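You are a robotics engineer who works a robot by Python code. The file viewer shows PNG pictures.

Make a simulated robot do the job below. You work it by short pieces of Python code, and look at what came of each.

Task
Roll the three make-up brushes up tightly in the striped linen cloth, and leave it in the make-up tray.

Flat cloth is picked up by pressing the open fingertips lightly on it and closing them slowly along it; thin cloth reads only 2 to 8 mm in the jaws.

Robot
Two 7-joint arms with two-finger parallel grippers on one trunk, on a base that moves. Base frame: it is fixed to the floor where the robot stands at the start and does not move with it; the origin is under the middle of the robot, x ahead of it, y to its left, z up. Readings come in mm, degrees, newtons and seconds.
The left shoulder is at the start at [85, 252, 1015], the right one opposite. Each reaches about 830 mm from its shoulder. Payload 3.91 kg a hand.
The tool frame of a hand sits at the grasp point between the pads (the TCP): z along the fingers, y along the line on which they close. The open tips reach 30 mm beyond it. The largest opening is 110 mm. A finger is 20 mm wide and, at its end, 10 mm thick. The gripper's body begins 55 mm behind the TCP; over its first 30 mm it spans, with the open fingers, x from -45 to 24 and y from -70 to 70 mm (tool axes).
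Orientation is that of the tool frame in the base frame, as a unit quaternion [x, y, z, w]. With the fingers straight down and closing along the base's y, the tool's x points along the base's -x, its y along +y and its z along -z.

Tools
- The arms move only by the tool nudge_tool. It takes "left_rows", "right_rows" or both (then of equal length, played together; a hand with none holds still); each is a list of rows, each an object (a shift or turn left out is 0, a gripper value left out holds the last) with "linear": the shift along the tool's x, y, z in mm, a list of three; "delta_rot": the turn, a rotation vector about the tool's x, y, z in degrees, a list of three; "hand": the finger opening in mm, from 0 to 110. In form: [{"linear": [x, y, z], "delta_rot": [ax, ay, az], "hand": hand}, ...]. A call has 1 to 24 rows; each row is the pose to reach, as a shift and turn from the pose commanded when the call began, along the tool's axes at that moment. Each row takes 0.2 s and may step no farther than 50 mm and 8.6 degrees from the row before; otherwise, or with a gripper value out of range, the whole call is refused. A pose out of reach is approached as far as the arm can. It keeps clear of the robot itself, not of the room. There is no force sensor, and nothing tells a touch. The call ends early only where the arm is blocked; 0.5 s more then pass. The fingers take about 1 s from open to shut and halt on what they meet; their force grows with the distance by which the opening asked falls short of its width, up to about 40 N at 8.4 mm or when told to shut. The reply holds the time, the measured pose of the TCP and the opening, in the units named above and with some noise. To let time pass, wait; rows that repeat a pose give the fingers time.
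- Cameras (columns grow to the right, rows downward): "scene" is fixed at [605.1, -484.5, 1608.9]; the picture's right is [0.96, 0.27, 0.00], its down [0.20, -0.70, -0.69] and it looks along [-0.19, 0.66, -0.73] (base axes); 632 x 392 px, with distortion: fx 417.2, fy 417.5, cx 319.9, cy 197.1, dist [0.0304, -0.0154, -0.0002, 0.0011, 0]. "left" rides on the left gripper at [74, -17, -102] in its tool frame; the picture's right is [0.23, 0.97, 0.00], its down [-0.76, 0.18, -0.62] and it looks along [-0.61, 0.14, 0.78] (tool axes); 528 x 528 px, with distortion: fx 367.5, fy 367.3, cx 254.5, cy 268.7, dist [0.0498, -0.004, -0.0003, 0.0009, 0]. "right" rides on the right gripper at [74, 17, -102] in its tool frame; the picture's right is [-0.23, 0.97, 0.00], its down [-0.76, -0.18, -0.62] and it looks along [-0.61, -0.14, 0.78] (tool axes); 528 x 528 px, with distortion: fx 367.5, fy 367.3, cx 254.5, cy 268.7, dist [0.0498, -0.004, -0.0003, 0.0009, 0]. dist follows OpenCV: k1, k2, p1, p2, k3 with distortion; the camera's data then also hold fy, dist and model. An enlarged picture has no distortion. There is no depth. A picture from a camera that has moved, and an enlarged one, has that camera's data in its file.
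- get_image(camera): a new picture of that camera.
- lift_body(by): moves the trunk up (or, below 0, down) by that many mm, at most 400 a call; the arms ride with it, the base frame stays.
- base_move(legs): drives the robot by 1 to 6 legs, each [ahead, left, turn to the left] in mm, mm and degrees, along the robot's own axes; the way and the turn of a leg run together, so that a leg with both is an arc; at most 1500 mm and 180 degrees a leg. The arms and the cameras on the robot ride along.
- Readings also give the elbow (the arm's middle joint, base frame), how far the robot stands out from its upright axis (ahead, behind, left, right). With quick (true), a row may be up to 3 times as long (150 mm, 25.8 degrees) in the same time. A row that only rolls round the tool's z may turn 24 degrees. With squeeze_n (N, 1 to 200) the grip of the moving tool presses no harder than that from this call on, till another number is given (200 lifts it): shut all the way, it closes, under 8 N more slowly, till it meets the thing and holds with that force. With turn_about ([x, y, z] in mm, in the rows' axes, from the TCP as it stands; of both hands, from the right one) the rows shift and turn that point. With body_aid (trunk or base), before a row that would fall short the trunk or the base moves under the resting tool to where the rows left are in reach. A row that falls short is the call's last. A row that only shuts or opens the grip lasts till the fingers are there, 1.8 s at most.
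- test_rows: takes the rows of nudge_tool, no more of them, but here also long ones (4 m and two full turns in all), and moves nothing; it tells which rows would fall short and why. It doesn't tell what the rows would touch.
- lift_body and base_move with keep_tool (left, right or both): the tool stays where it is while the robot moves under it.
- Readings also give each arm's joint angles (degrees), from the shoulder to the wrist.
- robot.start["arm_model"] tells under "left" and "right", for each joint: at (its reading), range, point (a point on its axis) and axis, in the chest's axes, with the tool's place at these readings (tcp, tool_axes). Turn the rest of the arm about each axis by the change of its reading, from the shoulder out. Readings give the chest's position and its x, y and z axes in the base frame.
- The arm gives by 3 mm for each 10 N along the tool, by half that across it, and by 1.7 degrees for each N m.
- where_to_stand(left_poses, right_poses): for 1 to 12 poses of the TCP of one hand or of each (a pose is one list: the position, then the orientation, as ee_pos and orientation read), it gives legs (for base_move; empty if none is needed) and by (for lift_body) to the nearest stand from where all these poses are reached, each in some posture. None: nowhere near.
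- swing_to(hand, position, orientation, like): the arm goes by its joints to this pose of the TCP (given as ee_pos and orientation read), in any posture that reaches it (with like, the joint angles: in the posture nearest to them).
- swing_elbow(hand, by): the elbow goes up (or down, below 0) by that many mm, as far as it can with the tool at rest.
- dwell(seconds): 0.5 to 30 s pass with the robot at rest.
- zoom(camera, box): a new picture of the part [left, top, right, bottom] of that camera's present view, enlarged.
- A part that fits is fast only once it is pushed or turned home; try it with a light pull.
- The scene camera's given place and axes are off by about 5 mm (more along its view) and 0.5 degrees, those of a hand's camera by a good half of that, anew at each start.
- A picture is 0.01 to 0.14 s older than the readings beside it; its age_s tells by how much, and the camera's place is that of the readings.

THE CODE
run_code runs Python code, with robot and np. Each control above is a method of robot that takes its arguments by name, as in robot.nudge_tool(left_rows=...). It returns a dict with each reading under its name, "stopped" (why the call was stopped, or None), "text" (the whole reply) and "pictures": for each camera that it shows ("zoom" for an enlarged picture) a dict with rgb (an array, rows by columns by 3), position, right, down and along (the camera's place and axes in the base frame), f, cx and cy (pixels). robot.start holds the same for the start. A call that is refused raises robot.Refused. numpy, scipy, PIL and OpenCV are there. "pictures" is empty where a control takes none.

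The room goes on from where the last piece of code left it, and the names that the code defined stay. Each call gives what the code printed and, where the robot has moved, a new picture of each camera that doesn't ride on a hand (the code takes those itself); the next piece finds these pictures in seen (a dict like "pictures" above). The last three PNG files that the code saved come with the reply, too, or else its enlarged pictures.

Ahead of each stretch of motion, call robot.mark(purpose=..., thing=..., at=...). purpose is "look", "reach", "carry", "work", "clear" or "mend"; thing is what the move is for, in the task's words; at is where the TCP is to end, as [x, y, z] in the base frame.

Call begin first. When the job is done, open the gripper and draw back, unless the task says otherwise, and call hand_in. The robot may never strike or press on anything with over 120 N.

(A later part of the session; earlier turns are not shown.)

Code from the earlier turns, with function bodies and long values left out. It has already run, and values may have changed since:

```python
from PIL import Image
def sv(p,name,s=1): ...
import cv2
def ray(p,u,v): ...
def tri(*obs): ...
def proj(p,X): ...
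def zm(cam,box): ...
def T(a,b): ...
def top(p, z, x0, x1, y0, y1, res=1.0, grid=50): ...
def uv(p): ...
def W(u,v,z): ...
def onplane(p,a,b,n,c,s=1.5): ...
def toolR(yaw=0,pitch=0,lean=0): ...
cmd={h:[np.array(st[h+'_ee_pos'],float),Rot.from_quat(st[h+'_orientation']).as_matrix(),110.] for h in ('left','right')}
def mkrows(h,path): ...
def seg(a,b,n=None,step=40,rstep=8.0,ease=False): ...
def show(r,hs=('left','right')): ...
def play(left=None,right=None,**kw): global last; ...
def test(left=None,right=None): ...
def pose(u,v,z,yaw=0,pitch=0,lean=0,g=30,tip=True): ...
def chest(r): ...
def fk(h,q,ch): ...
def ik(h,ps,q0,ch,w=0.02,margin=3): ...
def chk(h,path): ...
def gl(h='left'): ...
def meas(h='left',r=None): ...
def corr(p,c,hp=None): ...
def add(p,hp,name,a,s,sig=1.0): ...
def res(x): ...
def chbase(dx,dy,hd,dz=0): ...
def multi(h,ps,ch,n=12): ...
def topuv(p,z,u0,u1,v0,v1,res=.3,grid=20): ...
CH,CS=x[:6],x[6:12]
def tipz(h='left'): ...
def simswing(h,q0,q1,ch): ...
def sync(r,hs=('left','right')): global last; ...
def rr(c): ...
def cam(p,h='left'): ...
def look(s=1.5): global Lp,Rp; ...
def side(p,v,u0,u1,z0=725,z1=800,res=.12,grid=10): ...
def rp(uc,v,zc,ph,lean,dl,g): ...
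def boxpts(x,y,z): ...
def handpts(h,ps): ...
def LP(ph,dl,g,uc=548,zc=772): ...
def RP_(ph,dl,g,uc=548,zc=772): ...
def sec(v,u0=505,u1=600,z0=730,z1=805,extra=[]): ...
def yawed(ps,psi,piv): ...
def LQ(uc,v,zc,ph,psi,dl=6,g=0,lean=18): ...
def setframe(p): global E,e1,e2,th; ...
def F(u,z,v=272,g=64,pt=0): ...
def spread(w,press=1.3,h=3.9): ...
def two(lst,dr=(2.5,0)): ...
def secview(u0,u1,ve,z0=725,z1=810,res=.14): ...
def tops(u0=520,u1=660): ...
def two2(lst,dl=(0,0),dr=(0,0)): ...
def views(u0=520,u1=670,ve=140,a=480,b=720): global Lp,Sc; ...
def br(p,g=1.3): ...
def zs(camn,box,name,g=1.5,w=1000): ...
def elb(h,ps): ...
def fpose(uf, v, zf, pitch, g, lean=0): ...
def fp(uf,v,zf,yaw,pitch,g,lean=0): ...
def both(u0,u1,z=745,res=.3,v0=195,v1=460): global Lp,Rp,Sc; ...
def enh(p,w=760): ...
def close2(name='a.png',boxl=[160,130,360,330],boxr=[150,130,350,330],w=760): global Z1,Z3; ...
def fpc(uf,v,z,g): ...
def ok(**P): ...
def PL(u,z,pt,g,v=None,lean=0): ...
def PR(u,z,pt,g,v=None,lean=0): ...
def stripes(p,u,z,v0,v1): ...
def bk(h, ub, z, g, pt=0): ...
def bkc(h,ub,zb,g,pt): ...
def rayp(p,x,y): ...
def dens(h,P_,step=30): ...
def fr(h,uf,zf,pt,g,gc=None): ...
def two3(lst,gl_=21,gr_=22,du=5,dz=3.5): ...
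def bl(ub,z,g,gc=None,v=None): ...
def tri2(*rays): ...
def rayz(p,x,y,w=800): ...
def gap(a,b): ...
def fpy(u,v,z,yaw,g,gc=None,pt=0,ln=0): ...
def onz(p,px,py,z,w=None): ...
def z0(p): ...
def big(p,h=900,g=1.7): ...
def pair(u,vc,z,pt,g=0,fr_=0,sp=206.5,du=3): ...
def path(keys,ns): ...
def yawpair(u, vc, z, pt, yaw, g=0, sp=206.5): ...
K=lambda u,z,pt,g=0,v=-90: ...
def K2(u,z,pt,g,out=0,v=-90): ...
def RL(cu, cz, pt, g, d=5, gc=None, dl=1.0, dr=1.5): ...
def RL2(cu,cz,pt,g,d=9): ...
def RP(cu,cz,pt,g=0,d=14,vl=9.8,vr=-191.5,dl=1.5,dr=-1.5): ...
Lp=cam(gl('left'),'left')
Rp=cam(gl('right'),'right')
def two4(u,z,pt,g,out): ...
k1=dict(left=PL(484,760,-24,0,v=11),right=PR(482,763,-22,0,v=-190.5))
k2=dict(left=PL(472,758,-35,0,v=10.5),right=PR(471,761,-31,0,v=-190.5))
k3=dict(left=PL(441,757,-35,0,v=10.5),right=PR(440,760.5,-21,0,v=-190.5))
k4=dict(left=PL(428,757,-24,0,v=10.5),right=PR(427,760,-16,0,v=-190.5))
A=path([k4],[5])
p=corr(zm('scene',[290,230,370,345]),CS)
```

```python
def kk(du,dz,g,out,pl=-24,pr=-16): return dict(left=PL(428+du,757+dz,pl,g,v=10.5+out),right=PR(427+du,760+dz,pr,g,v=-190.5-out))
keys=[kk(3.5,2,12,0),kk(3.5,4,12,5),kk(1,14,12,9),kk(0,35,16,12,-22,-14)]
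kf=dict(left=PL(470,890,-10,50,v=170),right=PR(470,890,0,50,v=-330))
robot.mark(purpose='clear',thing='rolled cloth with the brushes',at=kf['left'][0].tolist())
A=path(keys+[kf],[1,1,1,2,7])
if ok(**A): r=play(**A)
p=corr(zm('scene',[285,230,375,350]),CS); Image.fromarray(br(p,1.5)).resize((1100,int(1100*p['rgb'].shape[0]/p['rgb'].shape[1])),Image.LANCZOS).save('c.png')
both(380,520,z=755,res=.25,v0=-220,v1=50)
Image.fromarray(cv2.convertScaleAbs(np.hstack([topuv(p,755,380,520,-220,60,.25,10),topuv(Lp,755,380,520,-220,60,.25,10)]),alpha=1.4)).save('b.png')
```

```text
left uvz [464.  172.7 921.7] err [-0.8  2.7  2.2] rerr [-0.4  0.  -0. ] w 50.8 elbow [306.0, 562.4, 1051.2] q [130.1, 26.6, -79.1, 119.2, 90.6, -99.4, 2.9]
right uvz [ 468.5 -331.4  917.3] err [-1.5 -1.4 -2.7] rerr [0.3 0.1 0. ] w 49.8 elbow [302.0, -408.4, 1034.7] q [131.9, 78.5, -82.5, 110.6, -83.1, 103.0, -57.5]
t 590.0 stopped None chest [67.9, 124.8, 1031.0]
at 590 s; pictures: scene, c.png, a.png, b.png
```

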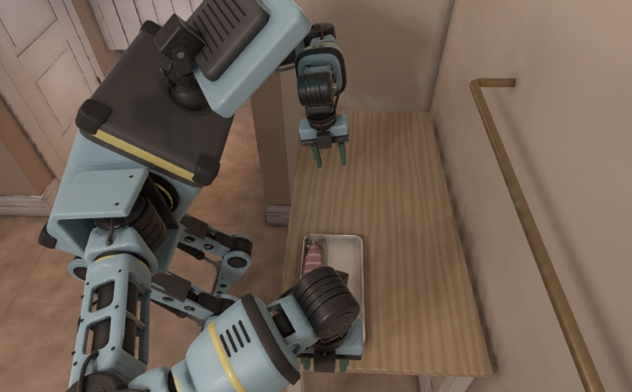

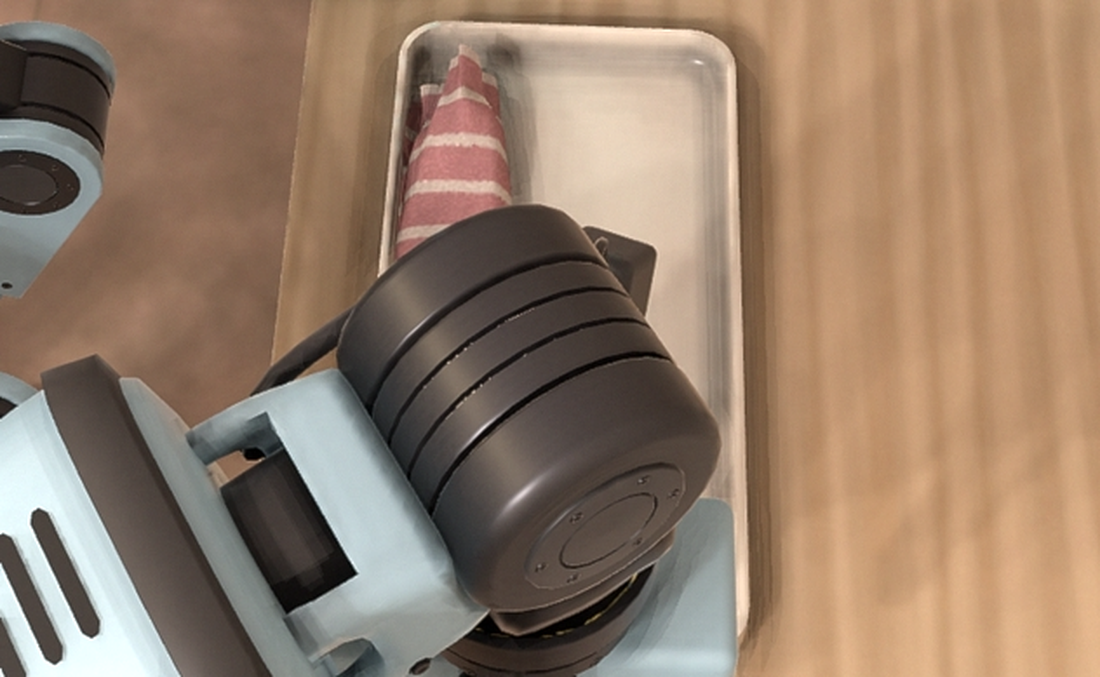

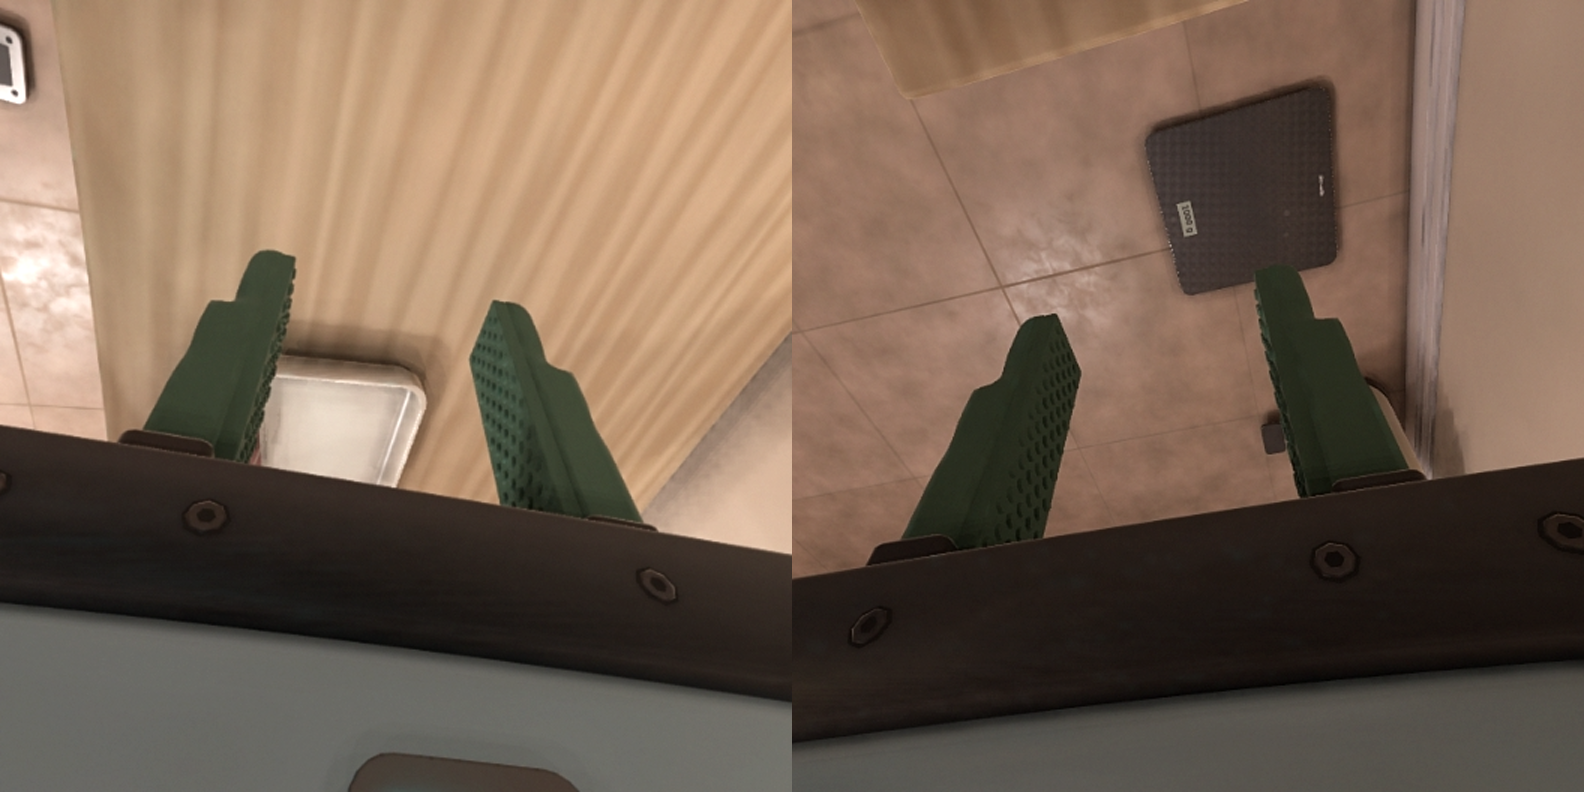

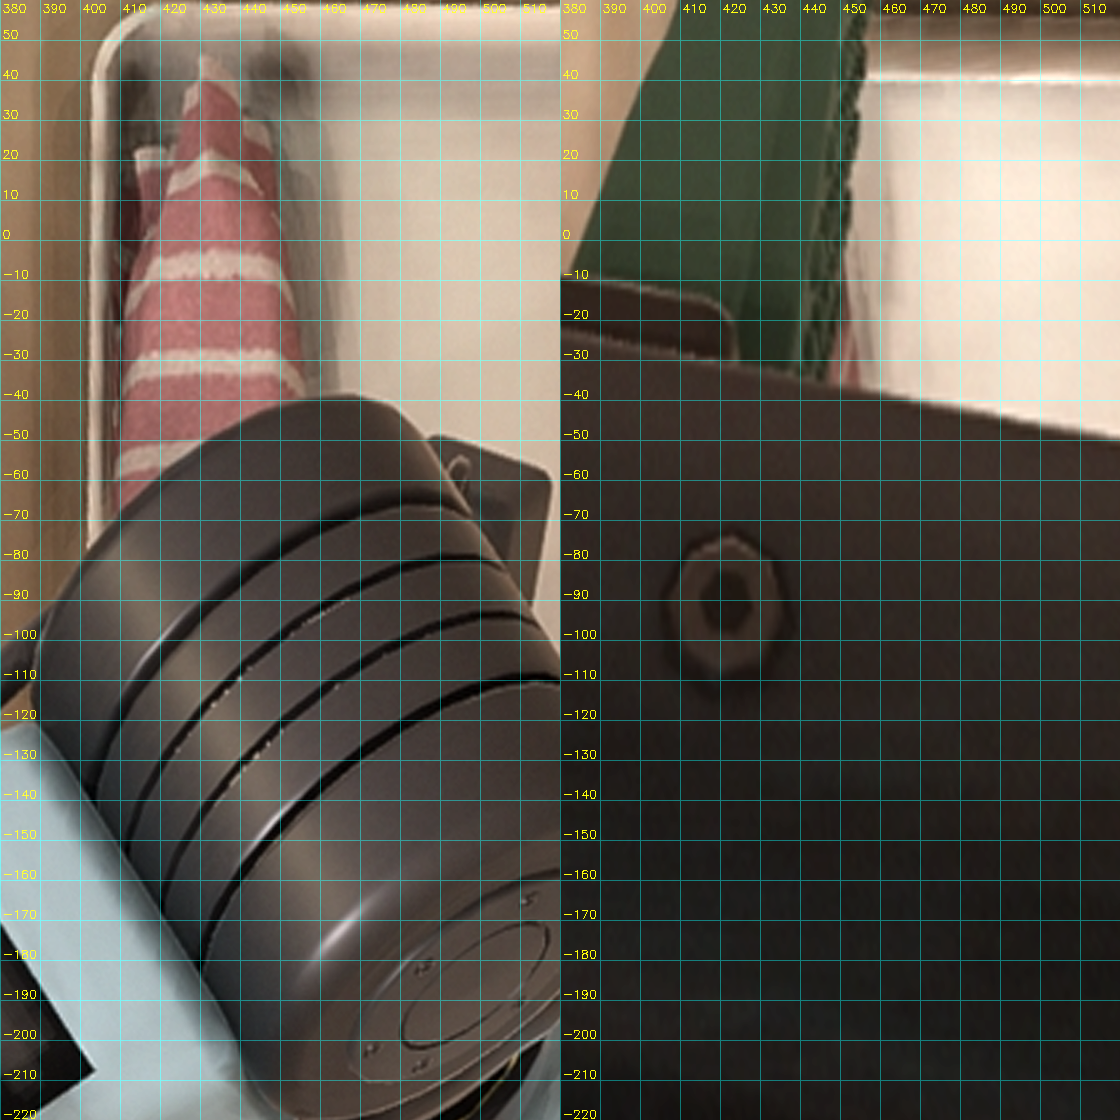

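```python
print(cmd)
from PIL import Image
for c in ('scene','left','right'):
    r=robot.get_image(camera=c)
    Image.fromarray(r['pictures'][c]['rgb']).save(f'fin_{c}.png')
print(r['text'][:1500])
```

```text
{'left': [array([413.2, 272.4, 919.5]), array([[-0.2,  1. ,  0.2],
       [ 1. ,  0.2,  0. ],
       [-0. ,  0.2, -1. ]]), 50.0], 'right': [array([ 533.3, -213. ,  920. ]), array([[-0.2,  1. , -0. ],
       [ 1. ,  0.2, -0. ],
       [-0. ,  0. , -1. ]]), 50.0]}
taken
at 590 s; pictures: fin_scene.png, fin_left.png, fin_right.png
```

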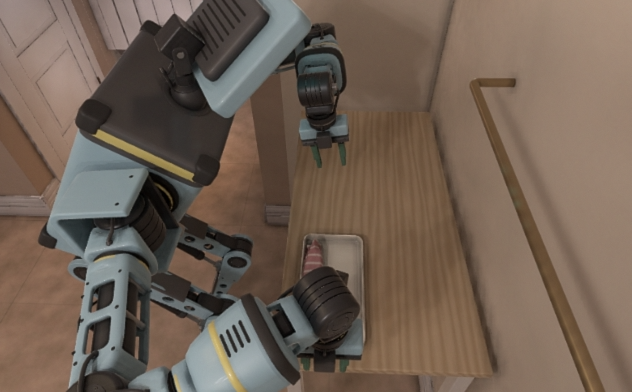

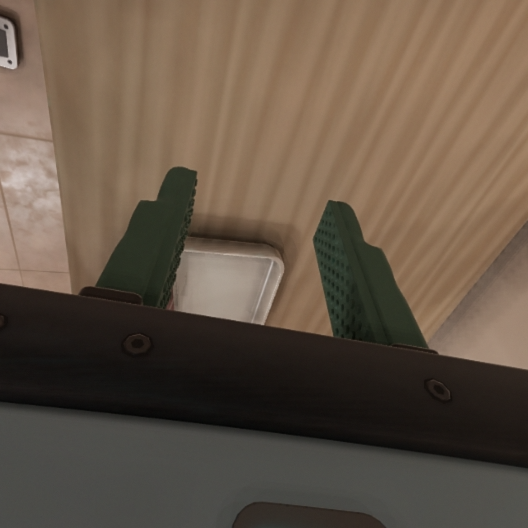

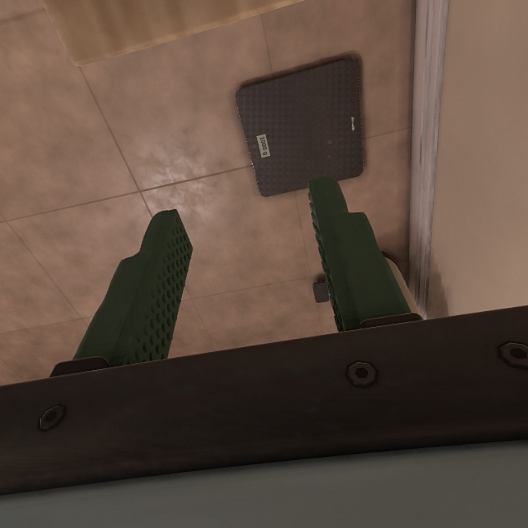

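```python
for (u,v,z) in [(380,-400,890),(400,-420,890),(350,-420,890),(420,-450,890)]:
    tg=PR(u,z,0,50,v=v)
    print(u,v,z,tg[0], ok(right=seg(cmd['right'],tg)))
print(cmd['right'][1], PR(380,890,0,50,v=-400)[1])
```

```text
380 -400 890 [ 461.8 -301.9  920. ] True
400 -420 890 [ 485.9 -316.7  920. ] True
350 -420 890 [ 437.2 -328.2  920. ] True
420 -450 890 [ 512.3 -341.3  920. ] True
[[-0.2  1.  -0. ]
 [ 1.   0.2 -0. ]
 [-0.   0.  -1. ]] [[-0.2  1.   0. ]
 [ 1.   0.2  0. ]
 [ 0.   0.  -1. ]]
at 590 s; pictures: scene
```

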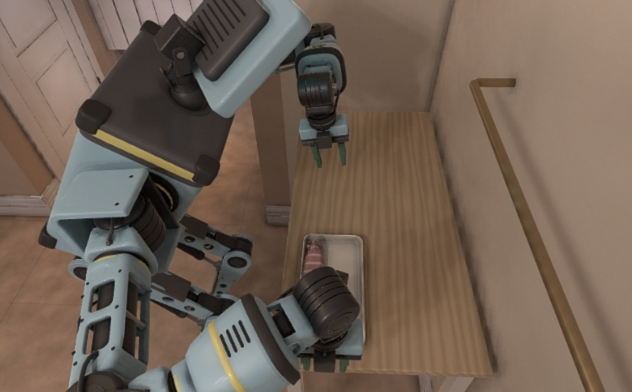

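```python
tg=PR(380,890,0,50,v=-400)
robot.mark(purpose='clear',thing='rolled linen cloth in the make-up tray',at=[float(x) for x in tg[0]])
play(right=seg(cmd['right'],tg,n=5,ease=True))
p=zs('scene',[275,225,385,355],'fin_zoom.png',g=1.4,w=900)
```

```text
right uvz [ 379.2 -402.4  916.7] err [-0.8 -2.4 -3.3] rerr [ 0.3 -0.   0. ] w 49.8 elbow [205.4, -441.9, 1020.7] q [131.5, 97.3, -78.9, 117.7, -82.0, 105.9, -69.1]
t 591.5 stopped None chest [70.0, 125.7, 1027.3]
at 591 s; pictures: scene, fin_zoom.png
```

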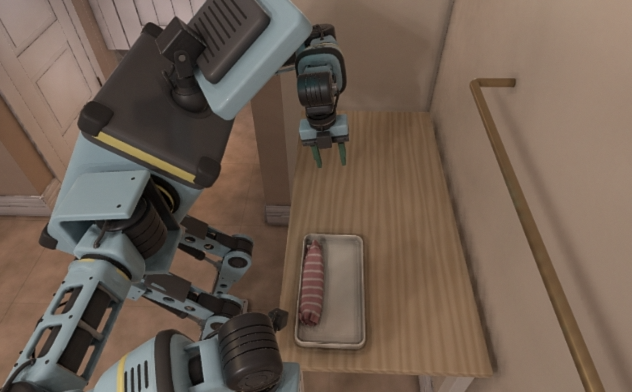

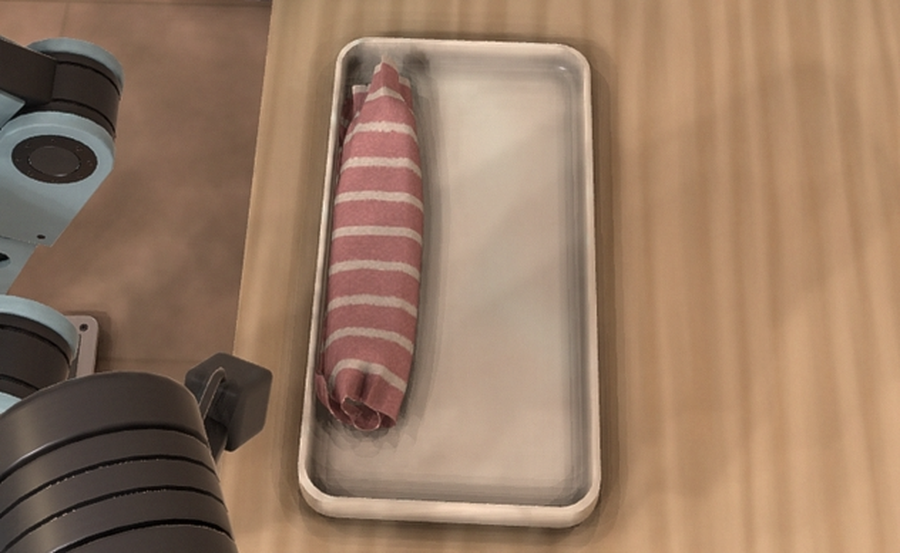

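Request:
hand_in()

```text
Handed in.
```

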